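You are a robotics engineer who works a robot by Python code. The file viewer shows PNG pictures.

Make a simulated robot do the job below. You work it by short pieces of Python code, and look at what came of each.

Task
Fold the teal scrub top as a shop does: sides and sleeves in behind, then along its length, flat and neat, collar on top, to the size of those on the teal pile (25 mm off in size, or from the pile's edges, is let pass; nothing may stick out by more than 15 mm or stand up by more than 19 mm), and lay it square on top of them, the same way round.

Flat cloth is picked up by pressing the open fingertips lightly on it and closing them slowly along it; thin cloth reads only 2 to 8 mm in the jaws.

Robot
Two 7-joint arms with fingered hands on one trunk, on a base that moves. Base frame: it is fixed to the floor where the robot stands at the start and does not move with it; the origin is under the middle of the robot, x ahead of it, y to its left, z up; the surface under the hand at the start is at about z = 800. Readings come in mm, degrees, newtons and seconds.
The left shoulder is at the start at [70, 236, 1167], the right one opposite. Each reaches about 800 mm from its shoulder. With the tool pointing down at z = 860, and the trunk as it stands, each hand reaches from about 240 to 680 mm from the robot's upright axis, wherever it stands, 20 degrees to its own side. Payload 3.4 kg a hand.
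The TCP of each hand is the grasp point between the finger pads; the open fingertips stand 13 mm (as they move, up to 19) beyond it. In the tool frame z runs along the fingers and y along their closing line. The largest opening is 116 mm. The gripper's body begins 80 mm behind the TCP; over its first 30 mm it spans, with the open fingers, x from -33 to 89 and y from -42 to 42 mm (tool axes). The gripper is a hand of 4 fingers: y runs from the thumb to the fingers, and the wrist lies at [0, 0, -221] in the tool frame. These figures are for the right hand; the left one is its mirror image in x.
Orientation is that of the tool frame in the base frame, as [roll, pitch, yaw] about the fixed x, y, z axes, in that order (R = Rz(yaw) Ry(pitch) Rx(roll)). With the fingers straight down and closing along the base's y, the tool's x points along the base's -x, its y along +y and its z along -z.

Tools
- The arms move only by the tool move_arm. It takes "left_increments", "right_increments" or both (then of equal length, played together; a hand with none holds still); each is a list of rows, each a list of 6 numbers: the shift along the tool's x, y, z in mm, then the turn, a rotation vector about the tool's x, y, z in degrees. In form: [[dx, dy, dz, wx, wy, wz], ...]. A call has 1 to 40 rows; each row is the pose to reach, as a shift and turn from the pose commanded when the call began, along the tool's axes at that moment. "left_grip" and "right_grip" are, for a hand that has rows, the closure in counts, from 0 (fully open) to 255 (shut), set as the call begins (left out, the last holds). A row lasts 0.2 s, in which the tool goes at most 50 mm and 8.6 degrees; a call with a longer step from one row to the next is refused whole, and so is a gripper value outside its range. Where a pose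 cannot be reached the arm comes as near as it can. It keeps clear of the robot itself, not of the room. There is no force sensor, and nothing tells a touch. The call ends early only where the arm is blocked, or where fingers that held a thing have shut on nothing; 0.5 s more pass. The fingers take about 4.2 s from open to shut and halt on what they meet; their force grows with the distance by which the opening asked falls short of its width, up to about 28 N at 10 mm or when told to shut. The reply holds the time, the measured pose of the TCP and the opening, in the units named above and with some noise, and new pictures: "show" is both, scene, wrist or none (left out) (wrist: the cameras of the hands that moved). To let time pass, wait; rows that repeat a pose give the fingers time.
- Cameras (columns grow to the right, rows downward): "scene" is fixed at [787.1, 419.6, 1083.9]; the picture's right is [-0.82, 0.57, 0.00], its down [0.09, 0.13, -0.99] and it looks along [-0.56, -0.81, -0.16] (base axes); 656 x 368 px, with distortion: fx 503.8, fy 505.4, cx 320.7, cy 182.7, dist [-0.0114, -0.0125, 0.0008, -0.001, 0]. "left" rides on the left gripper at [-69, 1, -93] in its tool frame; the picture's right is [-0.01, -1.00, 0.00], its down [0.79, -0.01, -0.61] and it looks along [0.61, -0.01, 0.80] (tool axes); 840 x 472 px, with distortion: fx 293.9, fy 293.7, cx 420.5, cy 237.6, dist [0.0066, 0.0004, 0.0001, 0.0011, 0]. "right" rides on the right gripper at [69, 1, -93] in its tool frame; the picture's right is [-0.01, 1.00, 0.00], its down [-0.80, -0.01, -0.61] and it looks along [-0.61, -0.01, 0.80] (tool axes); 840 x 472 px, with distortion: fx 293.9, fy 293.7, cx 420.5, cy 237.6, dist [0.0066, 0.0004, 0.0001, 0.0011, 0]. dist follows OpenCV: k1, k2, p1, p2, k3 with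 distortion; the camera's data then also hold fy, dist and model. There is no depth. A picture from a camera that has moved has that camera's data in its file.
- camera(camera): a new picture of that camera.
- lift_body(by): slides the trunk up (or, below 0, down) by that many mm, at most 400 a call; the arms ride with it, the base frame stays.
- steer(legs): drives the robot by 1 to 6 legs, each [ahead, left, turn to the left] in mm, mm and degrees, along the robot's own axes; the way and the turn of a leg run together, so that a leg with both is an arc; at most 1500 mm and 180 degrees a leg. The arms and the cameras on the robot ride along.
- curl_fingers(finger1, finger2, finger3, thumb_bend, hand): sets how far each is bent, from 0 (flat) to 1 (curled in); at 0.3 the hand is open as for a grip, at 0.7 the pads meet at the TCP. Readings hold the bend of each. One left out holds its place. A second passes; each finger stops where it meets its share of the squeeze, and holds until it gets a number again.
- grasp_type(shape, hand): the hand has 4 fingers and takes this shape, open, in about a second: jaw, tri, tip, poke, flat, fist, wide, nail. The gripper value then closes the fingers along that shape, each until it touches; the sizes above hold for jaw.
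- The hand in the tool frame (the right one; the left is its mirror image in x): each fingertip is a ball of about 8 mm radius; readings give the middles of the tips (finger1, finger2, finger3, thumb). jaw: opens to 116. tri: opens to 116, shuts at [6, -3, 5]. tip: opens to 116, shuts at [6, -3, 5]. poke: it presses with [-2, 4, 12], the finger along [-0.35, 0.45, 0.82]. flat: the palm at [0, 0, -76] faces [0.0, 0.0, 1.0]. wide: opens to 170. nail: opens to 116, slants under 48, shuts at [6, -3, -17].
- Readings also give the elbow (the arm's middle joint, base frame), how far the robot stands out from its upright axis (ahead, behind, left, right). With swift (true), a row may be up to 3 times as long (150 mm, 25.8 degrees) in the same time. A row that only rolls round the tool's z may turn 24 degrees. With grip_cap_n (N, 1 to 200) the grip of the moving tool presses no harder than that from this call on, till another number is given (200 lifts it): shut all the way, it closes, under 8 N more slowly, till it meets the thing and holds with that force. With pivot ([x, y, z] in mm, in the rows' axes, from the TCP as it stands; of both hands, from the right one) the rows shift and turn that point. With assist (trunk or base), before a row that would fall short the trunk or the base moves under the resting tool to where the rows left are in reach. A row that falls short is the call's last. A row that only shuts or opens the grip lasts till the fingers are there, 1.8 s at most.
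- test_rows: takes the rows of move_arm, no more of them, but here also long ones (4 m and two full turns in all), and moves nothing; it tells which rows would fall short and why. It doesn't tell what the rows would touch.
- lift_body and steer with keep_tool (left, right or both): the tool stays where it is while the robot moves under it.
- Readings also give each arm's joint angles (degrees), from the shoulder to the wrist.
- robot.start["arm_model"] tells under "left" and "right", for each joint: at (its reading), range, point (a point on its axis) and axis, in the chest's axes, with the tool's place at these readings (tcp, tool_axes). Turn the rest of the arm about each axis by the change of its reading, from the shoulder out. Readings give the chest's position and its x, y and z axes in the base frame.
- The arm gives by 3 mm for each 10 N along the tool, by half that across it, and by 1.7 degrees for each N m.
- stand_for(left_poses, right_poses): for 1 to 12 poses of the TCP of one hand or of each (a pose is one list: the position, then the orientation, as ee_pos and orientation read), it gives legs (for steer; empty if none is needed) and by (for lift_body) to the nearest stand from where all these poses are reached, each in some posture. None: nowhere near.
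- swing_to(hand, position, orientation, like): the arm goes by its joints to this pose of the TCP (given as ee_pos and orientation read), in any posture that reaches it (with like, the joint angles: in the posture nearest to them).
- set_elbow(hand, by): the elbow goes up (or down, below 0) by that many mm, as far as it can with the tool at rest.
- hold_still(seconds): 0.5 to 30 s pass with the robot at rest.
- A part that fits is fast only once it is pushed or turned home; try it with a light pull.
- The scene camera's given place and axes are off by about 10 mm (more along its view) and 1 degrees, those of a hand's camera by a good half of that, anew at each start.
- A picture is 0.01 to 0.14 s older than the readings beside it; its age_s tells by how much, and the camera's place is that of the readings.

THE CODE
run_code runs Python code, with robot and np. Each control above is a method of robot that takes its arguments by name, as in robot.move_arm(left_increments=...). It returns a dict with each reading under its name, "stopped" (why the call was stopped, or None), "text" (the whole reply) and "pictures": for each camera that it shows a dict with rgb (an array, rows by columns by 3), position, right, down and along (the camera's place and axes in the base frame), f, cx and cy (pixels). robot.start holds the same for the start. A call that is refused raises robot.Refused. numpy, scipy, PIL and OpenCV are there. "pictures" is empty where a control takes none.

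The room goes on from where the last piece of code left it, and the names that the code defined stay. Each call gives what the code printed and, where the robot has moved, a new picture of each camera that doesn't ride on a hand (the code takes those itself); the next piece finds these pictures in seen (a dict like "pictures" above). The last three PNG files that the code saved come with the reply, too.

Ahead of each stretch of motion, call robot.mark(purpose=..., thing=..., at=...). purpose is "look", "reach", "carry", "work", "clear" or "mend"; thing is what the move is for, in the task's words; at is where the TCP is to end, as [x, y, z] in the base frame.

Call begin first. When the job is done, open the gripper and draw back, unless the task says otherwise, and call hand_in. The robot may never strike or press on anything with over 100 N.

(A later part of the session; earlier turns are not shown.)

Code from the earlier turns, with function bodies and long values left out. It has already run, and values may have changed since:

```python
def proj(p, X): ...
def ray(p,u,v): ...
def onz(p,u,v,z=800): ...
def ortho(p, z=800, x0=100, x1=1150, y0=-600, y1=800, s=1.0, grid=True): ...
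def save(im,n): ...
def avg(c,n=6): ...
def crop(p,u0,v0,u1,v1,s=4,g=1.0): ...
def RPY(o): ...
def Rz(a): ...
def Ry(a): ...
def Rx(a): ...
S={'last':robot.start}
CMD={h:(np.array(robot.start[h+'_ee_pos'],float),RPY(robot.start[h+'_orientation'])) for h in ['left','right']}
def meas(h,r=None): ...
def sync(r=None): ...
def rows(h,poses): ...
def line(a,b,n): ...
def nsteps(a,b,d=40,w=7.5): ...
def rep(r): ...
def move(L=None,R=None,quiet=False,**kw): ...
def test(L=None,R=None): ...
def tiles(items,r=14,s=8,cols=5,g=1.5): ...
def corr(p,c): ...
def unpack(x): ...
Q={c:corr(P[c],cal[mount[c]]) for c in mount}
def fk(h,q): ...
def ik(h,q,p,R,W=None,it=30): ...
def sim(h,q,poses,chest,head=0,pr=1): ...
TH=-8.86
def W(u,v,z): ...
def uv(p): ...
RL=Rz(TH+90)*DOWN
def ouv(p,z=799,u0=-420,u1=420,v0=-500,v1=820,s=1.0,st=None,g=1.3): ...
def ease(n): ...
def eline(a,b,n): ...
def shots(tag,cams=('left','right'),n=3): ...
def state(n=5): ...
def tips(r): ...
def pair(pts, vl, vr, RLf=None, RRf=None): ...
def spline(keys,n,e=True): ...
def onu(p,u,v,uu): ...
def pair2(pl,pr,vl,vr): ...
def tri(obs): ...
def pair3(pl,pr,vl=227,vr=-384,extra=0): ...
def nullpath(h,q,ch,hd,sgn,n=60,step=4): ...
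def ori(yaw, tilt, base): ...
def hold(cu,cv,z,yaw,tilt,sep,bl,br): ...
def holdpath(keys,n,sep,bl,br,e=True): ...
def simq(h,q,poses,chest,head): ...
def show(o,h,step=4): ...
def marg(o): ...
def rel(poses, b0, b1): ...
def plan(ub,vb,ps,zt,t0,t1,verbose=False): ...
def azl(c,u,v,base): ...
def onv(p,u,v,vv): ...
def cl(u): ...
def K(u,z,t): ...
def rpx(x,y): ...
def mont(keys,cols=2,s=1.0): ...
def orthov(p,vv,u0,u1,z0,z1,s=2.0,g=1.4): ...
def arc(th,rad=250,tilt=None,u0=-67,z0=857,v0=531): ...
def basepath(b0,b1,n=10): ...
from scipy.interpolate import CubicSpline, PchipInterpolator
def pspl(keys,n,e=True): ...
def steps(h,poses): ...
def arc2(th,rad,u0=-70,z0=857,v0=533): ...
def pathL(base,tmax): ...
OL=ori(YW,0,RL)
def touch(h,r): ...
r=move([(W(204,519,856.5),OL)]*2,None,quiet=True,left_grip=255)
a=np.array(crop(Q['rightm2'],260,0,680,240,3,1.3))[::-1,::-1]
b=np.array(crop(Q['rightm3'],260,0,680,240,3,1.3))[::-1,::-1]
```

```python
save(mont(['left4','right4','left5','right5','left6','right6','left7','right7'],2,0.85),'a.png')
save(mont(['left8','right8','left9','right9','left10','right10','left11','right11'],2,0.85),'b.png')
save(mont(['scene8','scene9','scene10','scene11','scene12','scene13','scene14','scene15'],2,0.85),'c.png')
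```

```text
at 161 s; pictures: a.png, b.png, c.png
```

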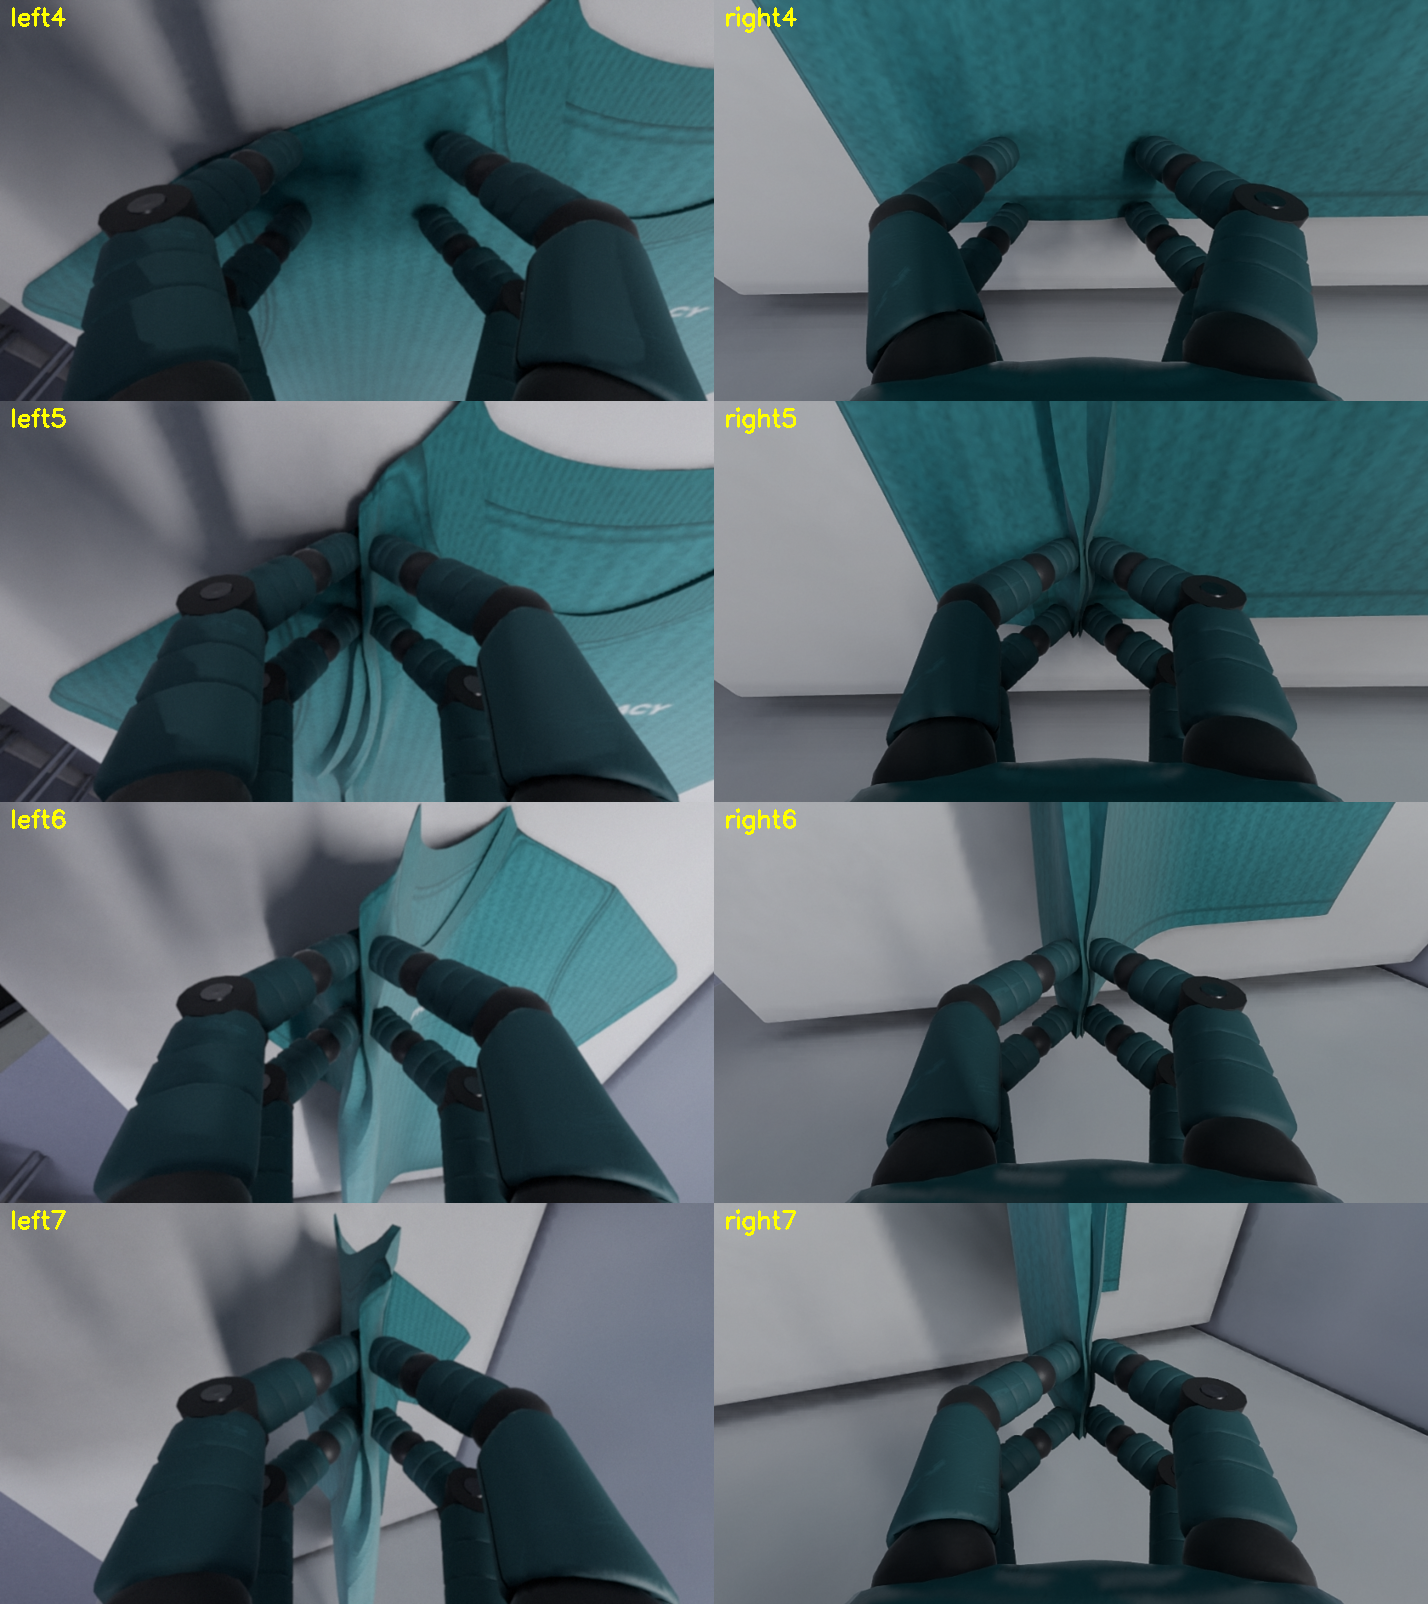

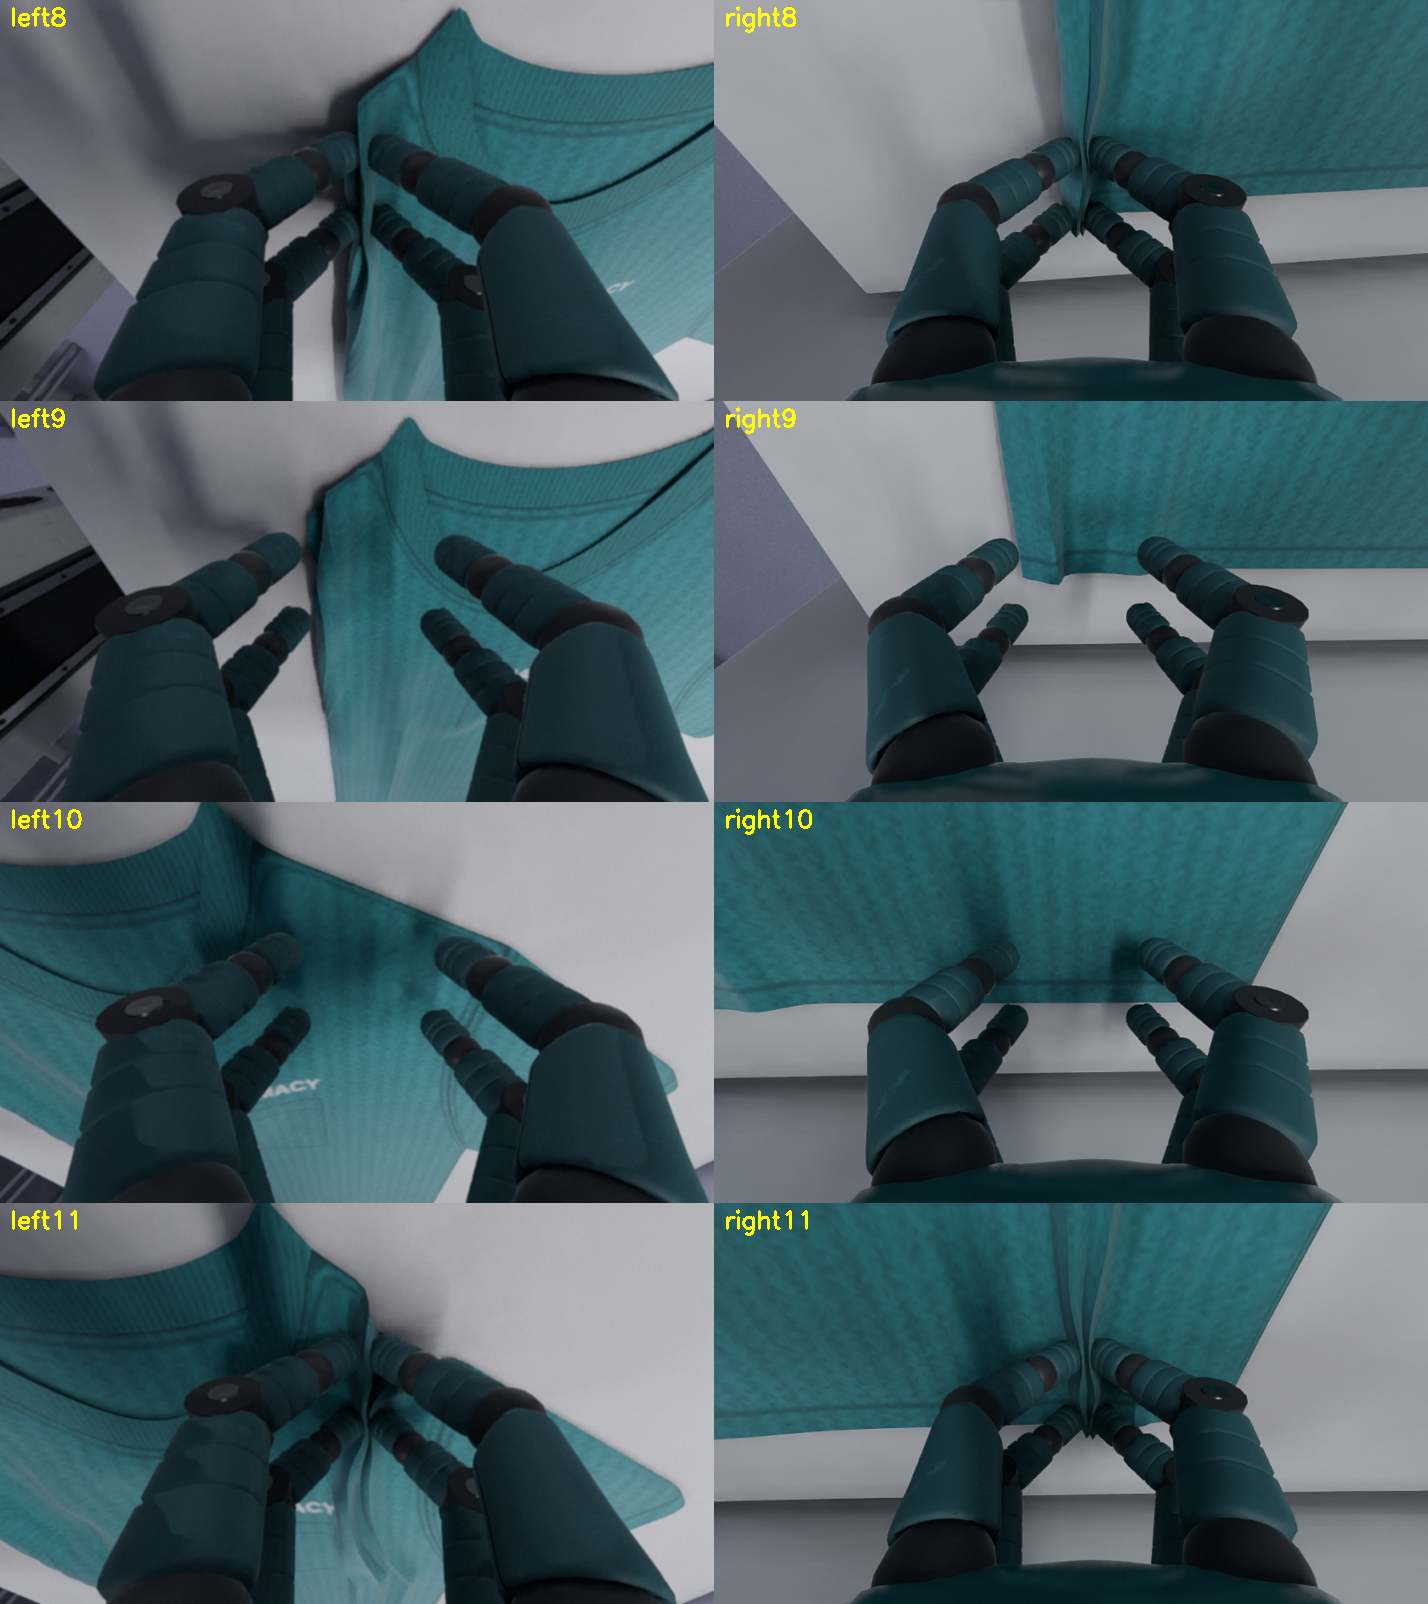

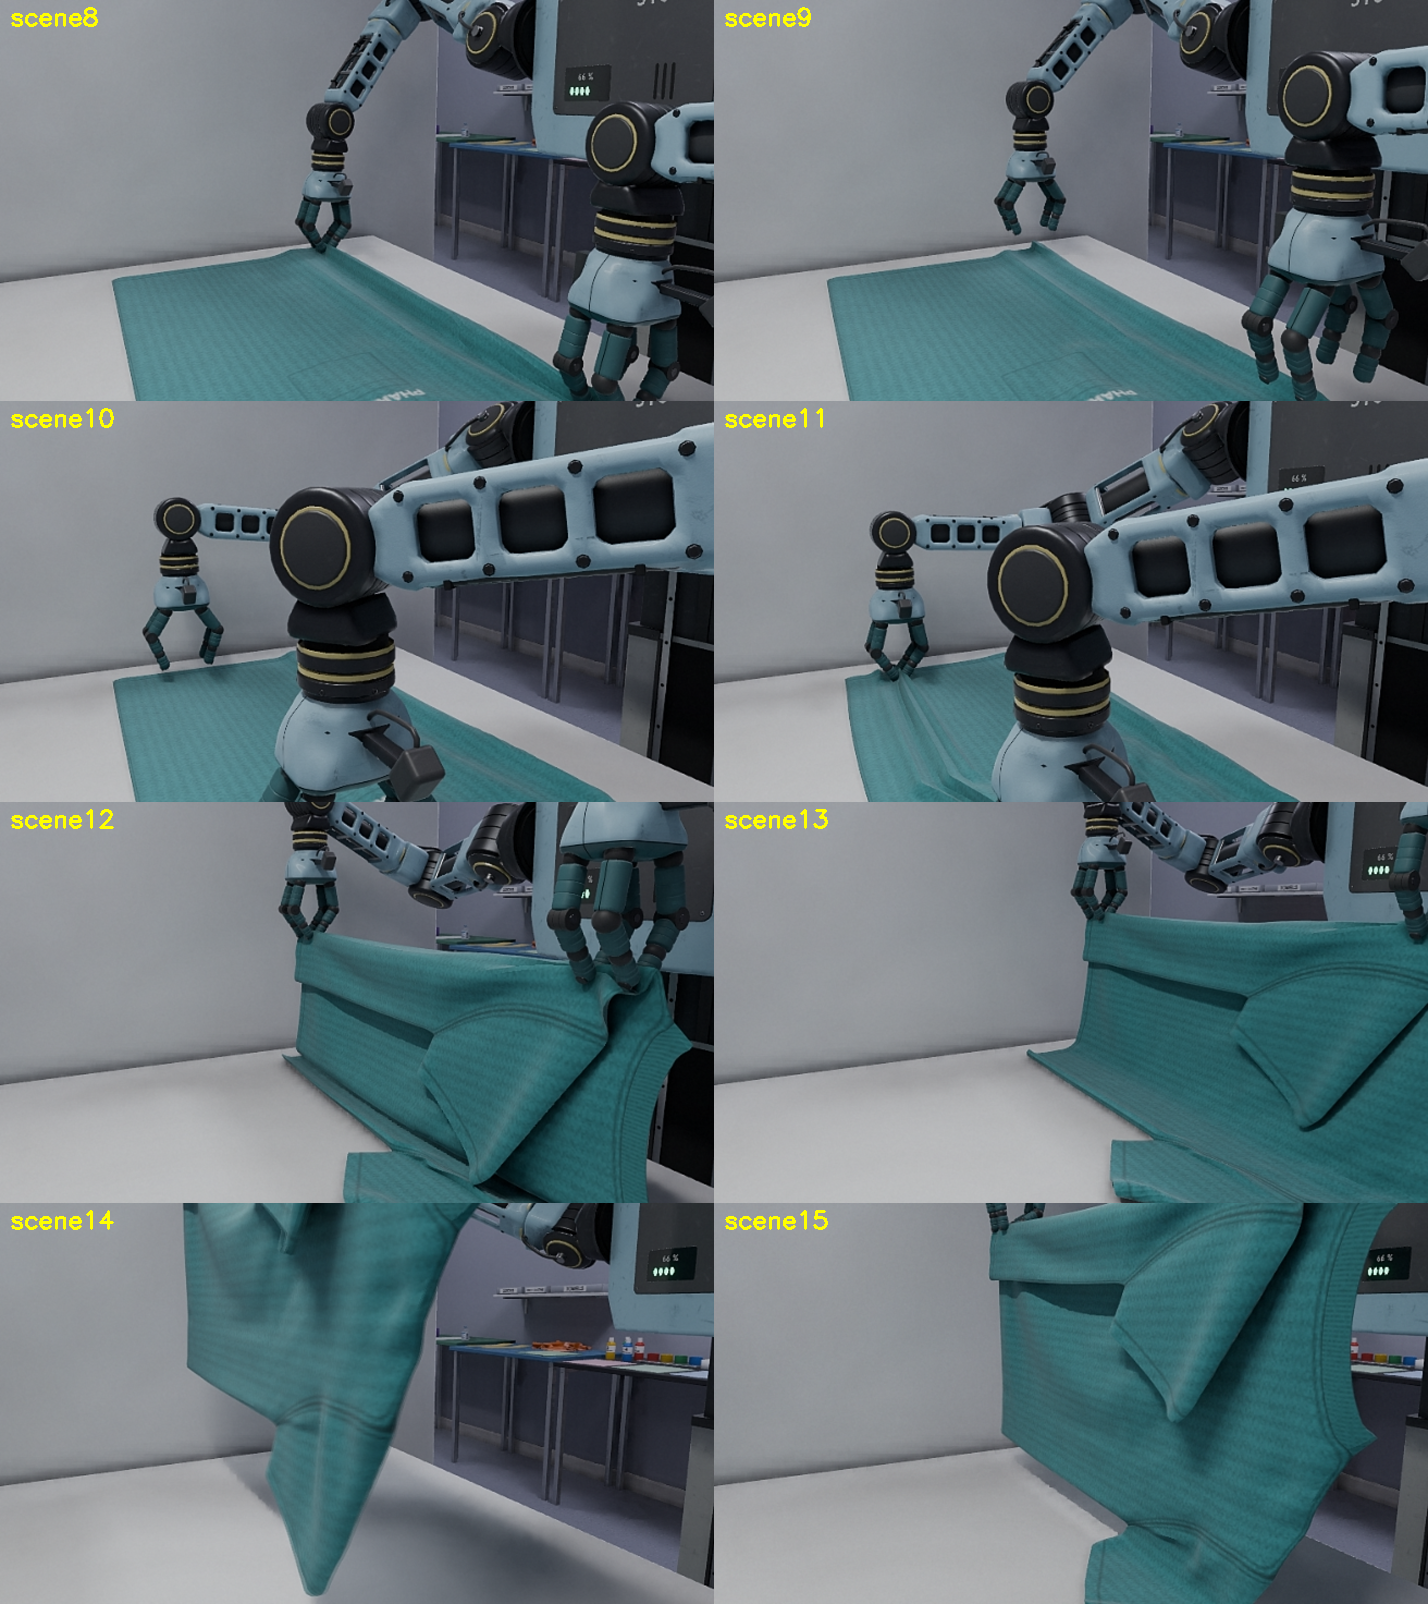

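```python
a=ouv(Q['rightm2'],855,-130,300,320,700,1.8,g=1.5); b=ouv(Q['rightm3'],855,-130,300,320,700,1.8,g=1.5)
save(np.hstack([a,b]),'a.png')
def orthou(p,vv,u0,u1,z0,z1,s=3.0,g=1.5):
    return orthov(p,vv,u0,u1,z0,z1,s,g)
a=orthov(Q['rightm2'],385,-130,300,790,900,3,1.5); b=orthov(Q['rightm3'],385,-130,300,790,900,3,1.5)
save(np.vstack([a,b]),'b.png')
```

```text
at 161 s; pictures: a.png, b.png
```

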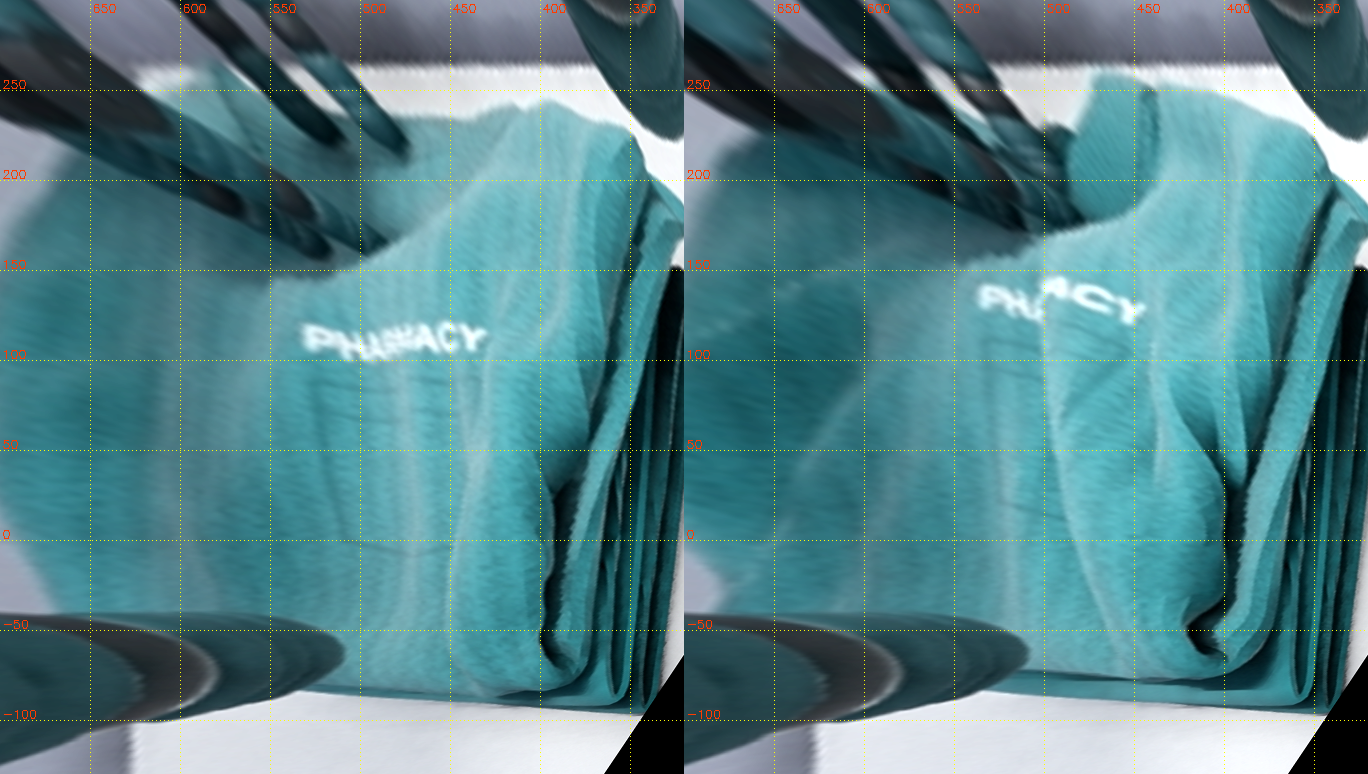

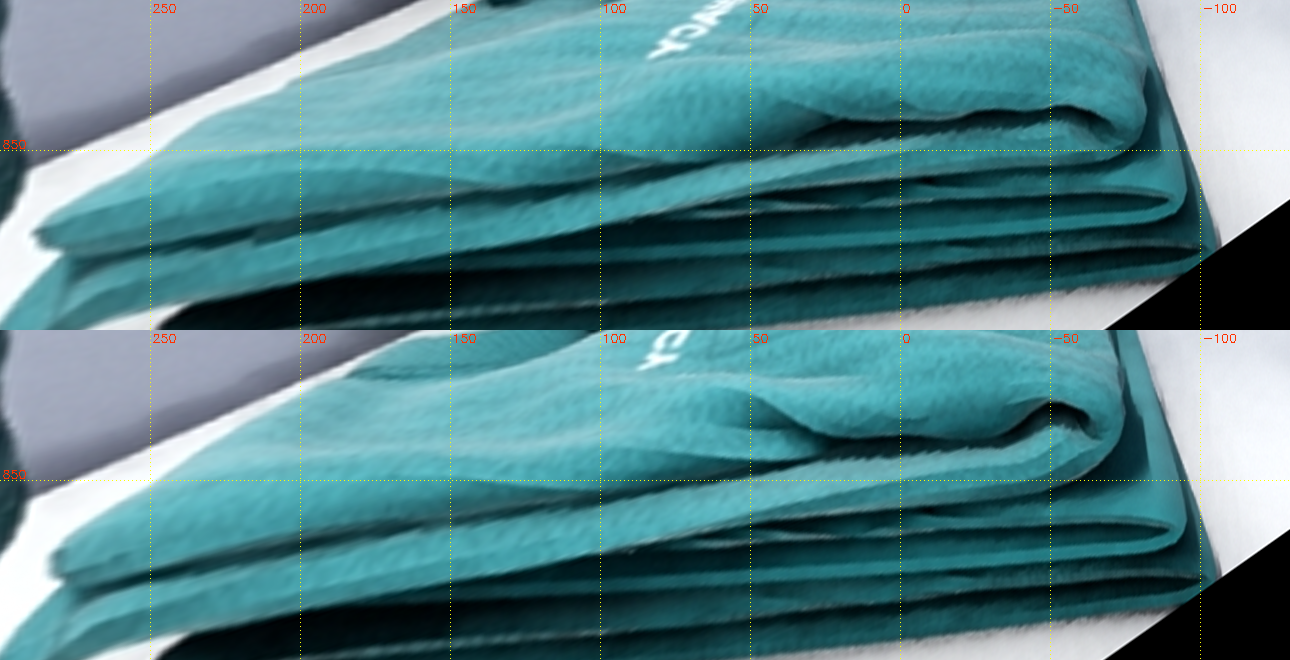

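```python
r=move([(W(208,519,857.5),OL),(W(213,518.6,858),OL),(W(218,518.3,858.5),OL),(W(220,518.2,860),OL)],None,quiet=True,left_grip=150); print(touch('left',r))
robot.mark(purpose="mend",thing="teal scrub top",at=[round(float(x),1) for x in W(-62,525,860)])
pa=pspl([CMD['left'],(W(215,518,895),OL),(W(90,522,925),OL),(W(-58,525,910),OL)],11)
print(steps('left',pa), test(pa,None)['text'][:200])
r=move(pa,None,quiet=True,left_grip=160); tips(r); print(r['left_joint angles'])
shots('m4',['left','right'],3)
a=orthov(Q['rightm4'],385,-130,300,790,900,3,1.5); save(a,'b.png')
```

```text
(-0.1, [-1.1, -1.0, -0.6, 1.2], 27.9)
(np.float64(42.5), 0.0) every row is in reach
left fingertips at the last pose, as now bent (base frame): [[554.0, 483.0, 907.0], [546.0, 446.0, 907.0], [583.0, 438.0, 907.0], [597.0, 474.0, 906.0]]
    left uv [-57.3 524.6 909.9] cmd [-58. 525. 910.] tipz [905.1 905.8 906.2 905.2] tips [[28.9, 4.7], [29.5, 4.1], [-29.9, 3.8], [-29.9, 4.7]] open 43.9 [0.55, 0.55, 0.55, 0.55]
    right uv [  1.8 283.3 964.8] cmd [  1.2 283.3 965.1] tipz [948.2 973.5 973.  947.8] tips [[66.0, 5.1], [65.5, 4.4], [-66.1, 5.9], [-66.4, 5.9]] open 115.5 [0.3, 0.3, 0.3, 0.3]
[77.9, 107.1, -81.6, 124.8, -89.0, 85.1, 23.0]
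at 166 s; pictures: scene, hands.png, b.png
```

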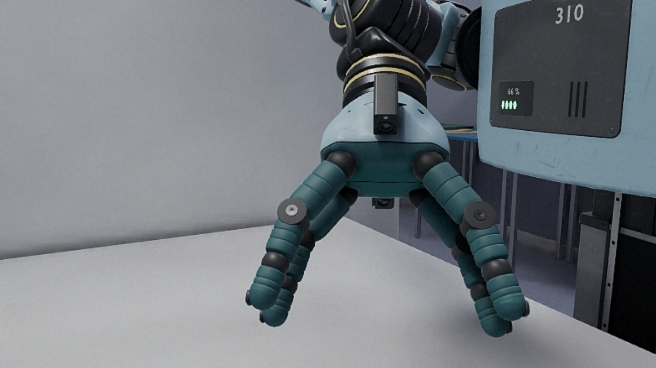

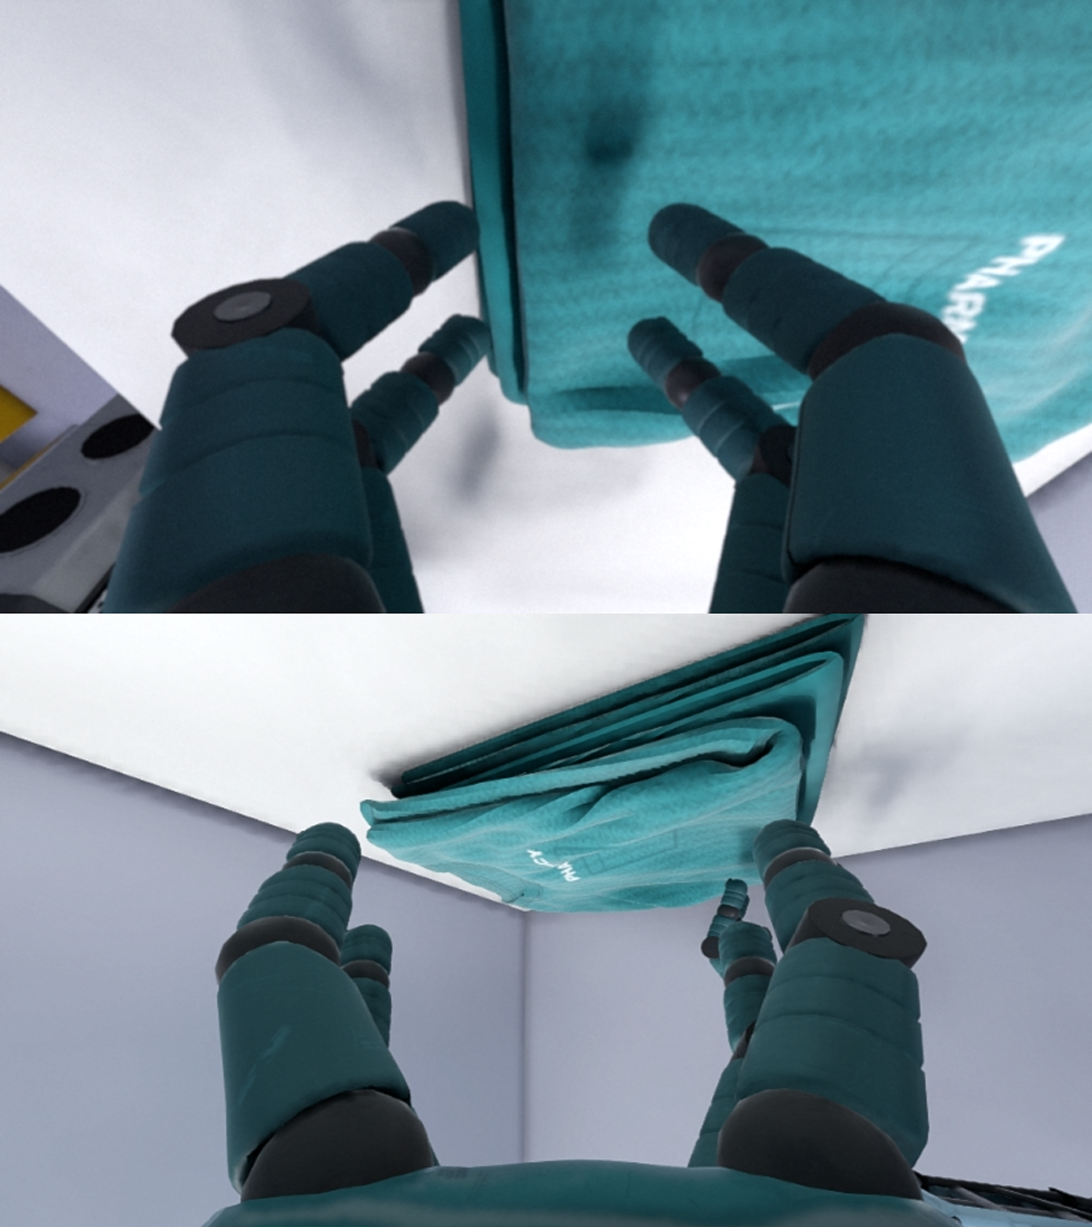

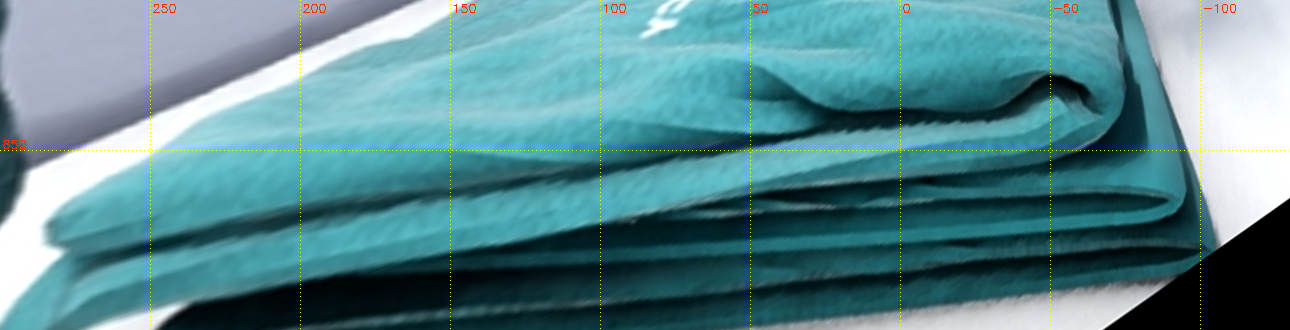

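```python
save(ouv(Q['leftm4'],855,-130,60,360,600,4.0,g=1.5),'a.png')
r=S['last']; qL=np.array(r['left_joint angles']); qR=np.array(r['right_joint angles']); ch=np.array(r['chest position']); hd=r['robot x, y, heading'][2]
def OLy(y,t=0): return ori(y,t,RL)
keys=[(W(-58,525,860),OL),(W(-85,522,915),OLy(0,10)),(W(-160,450,965),OLy(25,25)),(W(-185,300,950),OLy(60,25)),(W(-165,130,900),OLy(80,15)),(W(-140,-40,835),OLy(88,5)),(W(-138,-50,822),OLy(88,0))]
CM=CMD['left']; pb=pspl(keys,24)
o=simq('left',qL,[keys[0]]+pb,ch,hd); show(o,'left',3); print(marg(o).round())
```

```text
l [-58. 525. 860.] q [ 74. 104. -88. 123. -94.  77.  24.] err 0 elb [-334.  634. 1153.]
l [-88. 521. 918.] q [ 79. 122. -84. 138. -93.  74.  27.] err 0 elb [-415.  620. 1167.]
l [-138.  483.  957.] q [ 85. 145. -78. 144. -94.  75.  43.] err 113 elb [-512.  567. 1164.]
l [-173.  414.  963.] q [ 105.  147.  -90.  144. -106.   96.   72.] err 205 elb [-514.  558. 1085.]
l [-186.  310.  951.] q [ 109.   49. -100.  144.  -83.  105.  172.] err 73 elb [-118.  520. 1202.]
l [-174.  195.  922.] q [ 153.   -2. -126.  136.  -47.   51.  172.] err 0 elb [-199.  309. 1376.]
l [-158.   81.  885.] q [ 144.  -19. -127.  113.  -35.   47.  172.] err 0 elb [-189.  228. 1335.]
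l [-144.  -14.  851.] q [ 130.  -23. -129.   91.  -37.   50.  172.] err 34 elb [-155.  206. 1285.]
l [-138.  -50.  822.] q [ 124.  -23. -132.   86.  -39.   43.  172.] err 53 elb [-140.  205. 1263.]
l [-138.  -50.  822.] q [ 124.  -23. -132.   86.  -39.   43.  172.] err 53 elb [-140.  205. 1263.]
[16.  0. 15.  0. 57. 10.  0.]
at 166 s; pictures: a.png
```

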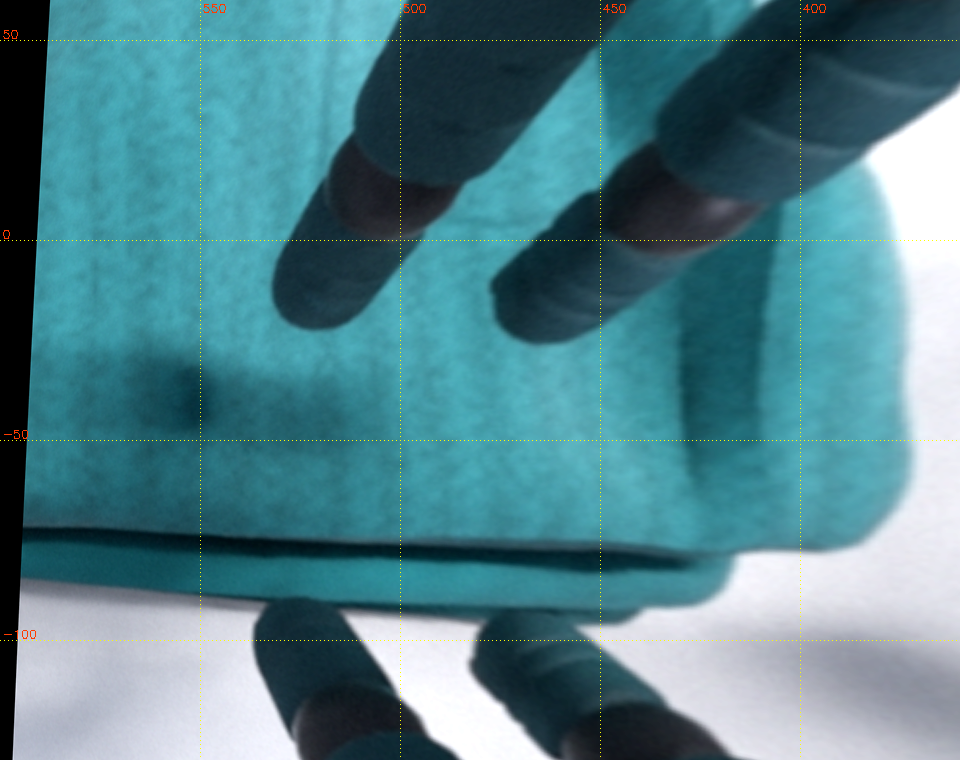

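```python
keys=[(W(-58,525,860),OL),(W(-90,522,915),OLy(0,5)),(W(-170,460,960),OLy(22,12)),(W(-205,320,950),OLy(55,15)),(W(-185,140,900),OLy(78,10)),(W(-150,-35,838),OLy(88,3)),(W(-148,-50,822),OLy(88,0))]
pb=pspl(keys,24)
al=pspl([pb[-1],(W(-150,-40,880),OLy(88)),(W(-150,240,880),OLy(88)),(W(-150,245,820),OLy(88)),(W(-130,170,1000),OLy(88,20)),(W(-100,40,1130),OLy(88,35))],30)
for bu in [-520,-580,-640]:
  for bv in [133,70]:
    for h_ in [-8,-22]:
      for cz in [1140,1260]:
        b1=(W(bu,bv,cz),h_+TH); q=qL.copy(); e0=0
        for c_,hh in basepath((ch,hd),b1):
            o=simq('left',q,[CMD['left']],c_,hh); q=o[0][0]; e0=max(e0,o[0][1])
        o=simq('left',q,[keys[0]]+pb,b1[0],b1[1]); o2=simq('left',o[-1][0],al,b1[0],b1[1])
        if max(x[1] for x in o)<20: print(bu,bv,h_,cz,'e',round(e0),round(max(x[1] for x in o)),marg(o).round(),'| alpha',round(max(x[1] for x in o2)),marg(o2).round())
```

```text
-580 133 -8 1140 e 0 0 [88. 11. 62.  2. 55.  6.  2.] | alpha 159 [47.  0. 15. 15. 56.  0.  1.]
-580 133 -8 1260 e 0 0 [100.   1.  56.   5.  43.  16.   7.] | alpha 70 [67.  0. 35. 15. 43.  0.  5.]
-580 70 -8 1140 e 0 0 [89. 26. 63.  2. 54.  8.  2.] | alpha 6 [40.  1. 11. 24. 55.  0.  1.]
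-580 70 -8 1260 e 0 0 [100.  21.  56.   5.  43.  20.   7.] | alpha 0 [62. 13. 38. 32. 45.  0.  5.]
-640 133 -8 1140 e 0 6 [87.  0. 64. 15. 56.  7. 13.] | alpha 140 [55.  0. 27. 15. 57.  0. 12.]
-640 133 -22 1140 e 0 0 [89. 31. 63.  4. 55.  8.  4.] | alpha 67 [46.  6.  0. 17. 56.  0.  2.]
-640 133 -22 1260 e 0 0 [100.  24.  52.   7.  46.  24.   6.] | alpha 3 [65. 14. 29. 33. 50.  0.  5.]
-640 70 -8 1140 e 0 0 [88. 21. 65. 15. 55.  9. 13.] | alpha 54 [51.  0.  8.  1. 56.  0. 12.]
-640 70 -8 1260 e 0 0 [99. 12. 60. 18. 46. 22. 17.] | alpha 33 [69.  0. 39. 11. 48.  0. 17.]
-640 70 -22 1140 e 0 0 [90. 26. 62.  4. 55. 11.  3.] | alpha 2 [41. 21. 10. 25. 56.  0.  2.]
-640 70 -22 1260 e 0 0 [100.  30.  51.   7.  46.  27.   6.] | alpha 0 [62. 33. 35. 33. 52.  0.  5.]
at 166 s; pictures: none, as the robot has not moved
```

```python
def trail(pts,h0=-3,L=220):
    a=np.array(pts[0])+L*np.array([np.cos(np.radians(h0)),np.sin(np.radians(h0))]); out=[]
    for p in pts:
        d=a-np.array(p); d/=np.linalg.norm(d); a=np.array(p)+L*d; out.append(np.degrees(np.arctan2(d[1],d[0])))
    return np.array(out)
def dense(K,n=200):
    K=np.array(K,float); s=np.r_[0,np.cumsum(np.linalg.norm(np.diff(K[:,:2],axis=0),axis=1))]
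    return PchipInterpolator(s,K)(np.linspace(0,s[-1],n))
K=[(-58,525,860),(-80,523,930),(-262,450,930),(-285,340,915),(-262,200,880),(-215,60,845),(-185,-20,822)]
D=dense(K); hh=trail(D[:,:2]); print(np.c_[D,hh][::22].round())
p=D[-1,:2]; d=np.array([np.cos(np.radians(hh[-1])),np.sin(np.radians(hh[-1]))]); n=np.array([-d[1],d[0]])
print('head',hh[-1],'neck',p+340*d,'corners',p+315*d+168*n,p+315*d-168*n,p+135*n,p-135*n)
for b in [(-613,60,-8,1140),(-613,60,-8,1240),(-640,60,-14,1240)]:
    b1=(W(b[0],b[1],b[3]),b[2]+TH)
    i0=np.argmin(np.abs(D[:,0]+262)+np.abs(D[:,1]-450))
    poses=[(W(*D[i]),OLy(hh[i]*0.9,0)) for i in range(i0,200,8)]+[(W(*D[-1]),OLy(hh[-1]*0.9,0))]
    o=simq('left',qL,poses,b1[0],b1[1]); print(b,round(max(x[1] for x in o)),marg(o).round(),o[-1][0].round())
```

```text
[[ -58.  525.  860.   -3.]
 [-140.  511.  930.    1.]
 [-223.  482.  930.    7.]
 [-267.  439.  930.   16.]
 [-284.  359.  918.   33.]
 [-279.  281.  902.   49.]
 [-263.  204.  881.   64.]
 [-241.  130.  863.   76.]
 [-214.   56.  844.   86.]
 [-186.  -17.  823.   93.]]
head 93.1516588091671 neck [-203.69288986  319.48575208] corners [-370.0643137   285.28707768] [-34.57251164 303.76005119] [-319.79581333  -27.42217686] [-50.20418667 -12.57782314]
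(-613, 60, -8, 1140) 3 [91. 35. 60.  0. 57. 24.  6.] [  72.   12.  -87.   87. -107.   89.  166.]
(-613, 60, -8, 1240) 0 [98. 32. 50.  5. 49. 35.  9.] [  63.    9.  -92.   76. -115.   78.  162.]
(-640, 60, -14, 1240) 0 [97. 34. 48.  6. 51. 38.  9.] [  66.   16.  -93.   78. -111.   76.  163.]
at 166 s; pictures: none, as the robot has not moved
```

```python
r=move(eline(CMD['left'],(W(-60,525,862),OL),3),None,quiet=True,left_grip=170); print(862,touch('left',r))
for z in [858.5,855.5]:
    r=move([(W(-60,525,z),OL)],None,quiet=True); tt=touch('left',r); print(z,tt,r['left_orientation'])
    if tt[0]>0.9: break
shots('m5',['left','right'],2)
```

```text
862 (0.0, [5.0, 4.0, 4.5, 3.5], 38.8)
858.5 (0.5, [5.0, 4.0, 4.5, 3.5], 39.0) [-179.9, -0.1, -101.8]
855.5 (1.3, [5.0, 4.0, 4.5, 3.5], 39.0) [-179.8, -0.1, -101.8]
at 169 s; pictures: scene, hands.png
```

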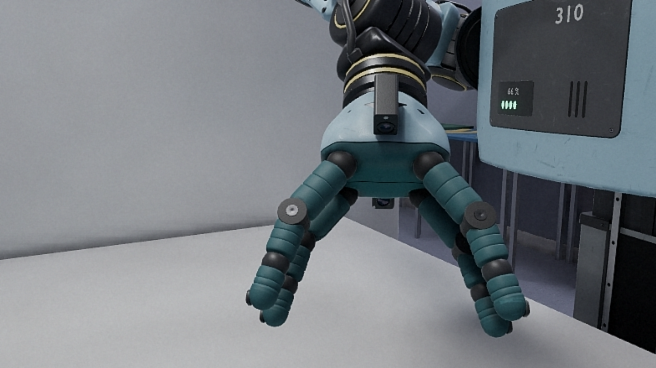

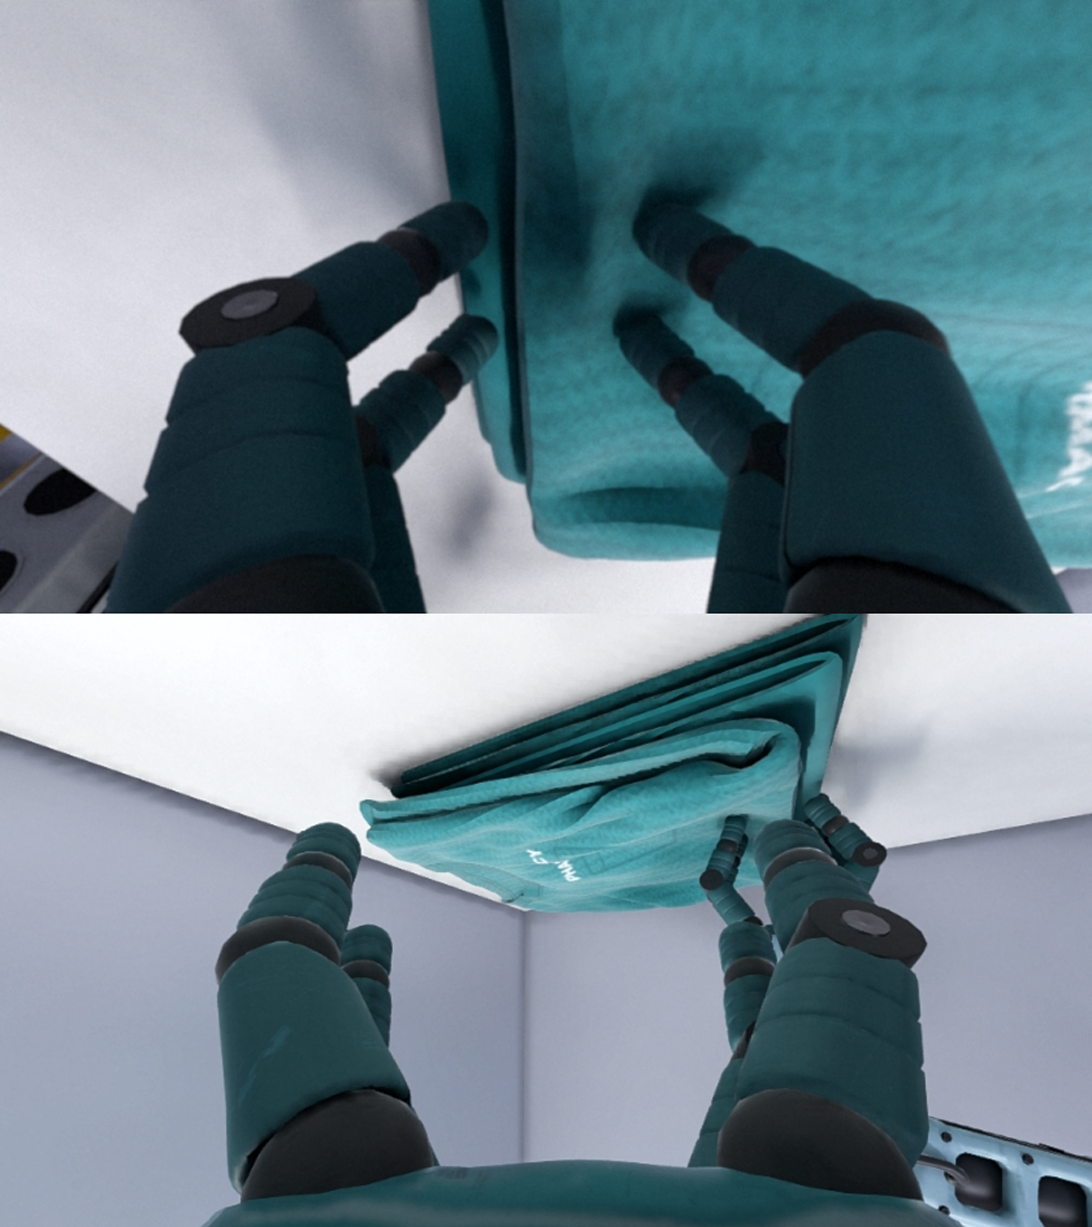

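```python
r=move([(W(-58,525,855.5),OL),(W(-56,525,855.5),OL),(W(-56,525,855.5),OL)],None,quiet=True,left_grip=255); print(touch('left',r)); tips(r)
shots('m6',['left','right'],2)
```

```text
(1.2, [5.6, 4.9, 5.3, 3.8], 19.6)
    left uv [-54.4 524.6 856.7] cmd [-56.  525.  855.5] tipz [851.  851.7 851.5 853. ] tips [[13.2, 5.6], [13.7, 4.9], [-18.6, 5.3], [-19.5, 3.8]] open 19.6 [0.66, 0.66, 0.63, 0.61]
    right uv [  1.4 283.1 964.9] cmd [  1.2 283.3 965.1] tipz [948.2 973.6 973.2 948. ] tips [[66.0, 5.1], [65.5, 4.4], [-66.1, 5.9], [-66.4, 5.9]] open 115.5 [0.3, 0.3, 0.3, 0.3]
at 171 s; pictures: scene, hands.png
```

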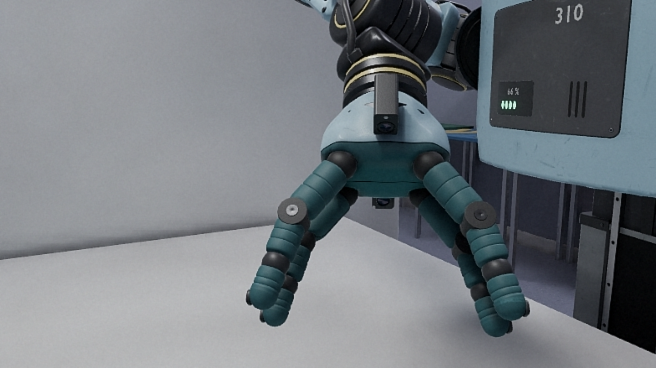

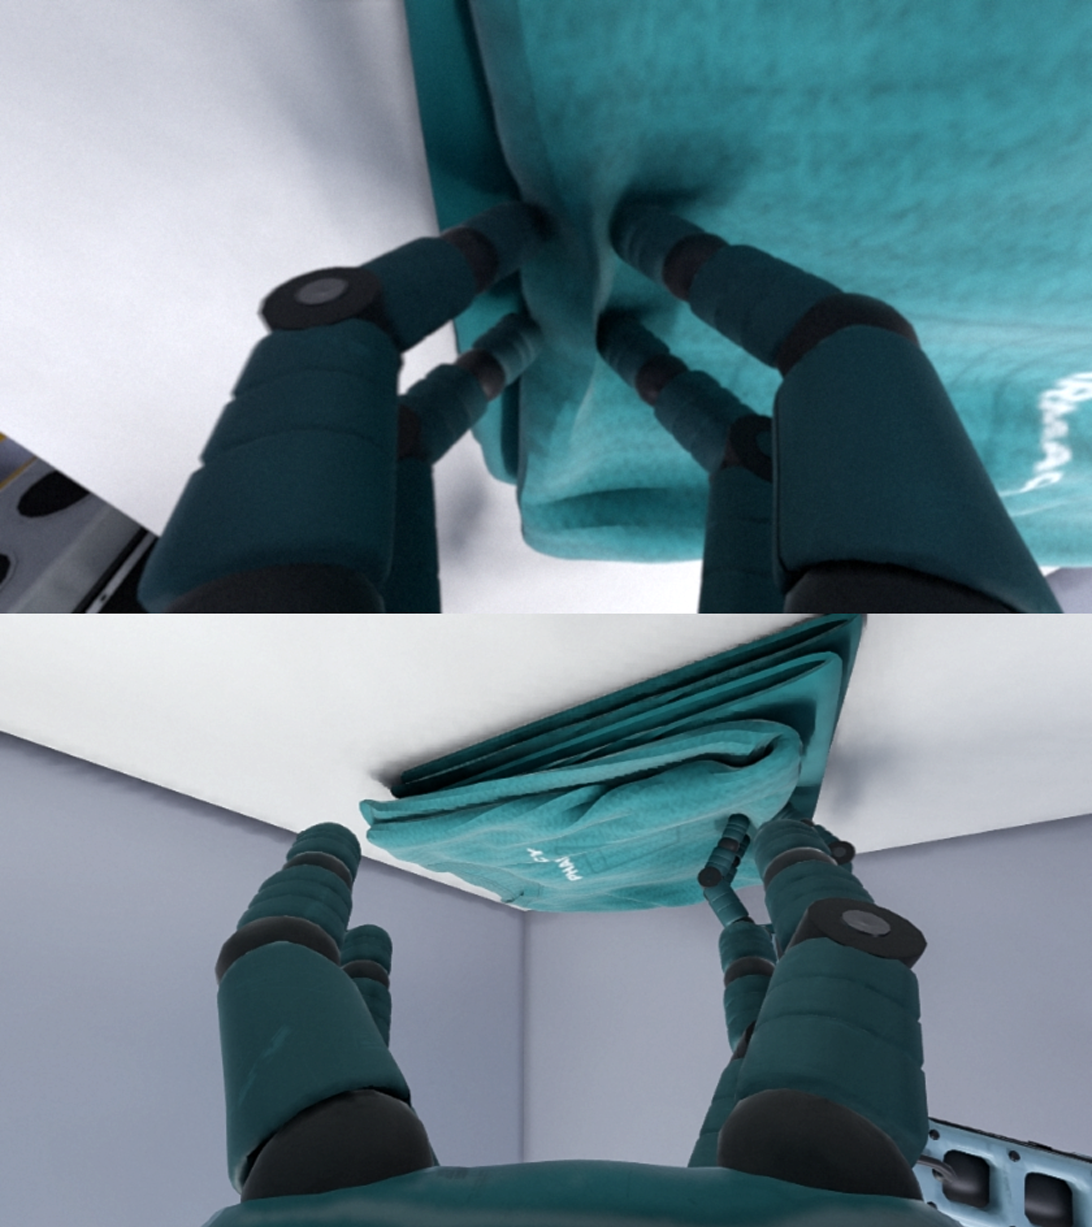

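```python
r=move([(W(-56,525,855.5),OL)]*2,None,quiet=True,left_grip=255); print(touch('left',r)); tips(r)
shots('m7',['left','right'],2)
```

```text
(0.7, [4.3, 2.9, 3.7, 2.8], 14.4)
    left uv [-55.  525.  856.2] cmd [-56.  525.  855.5] tipz [851.9 853.3 852.6 853.4] tips [[-0.6, 4.3], [0.0, 2.9], [-15.9, 3.7], [-18.3, 2.8]] open 14.4 [0.74, 0.74, 0.65, 0.61]
    right uv [  1.4 283.2 965. ] cmd [  1.2 283.3 965.1] tipz [948.3 973.7 973.3 948.1] tips [[66.0, 5.1], [65.5, 4.4], [-66.1, 5.9], [-66.4, 5.9]] open 115.5 [0.3, 0.3, 0.3, 0.3]
at 176 s; pictures: scene, hands.png
```

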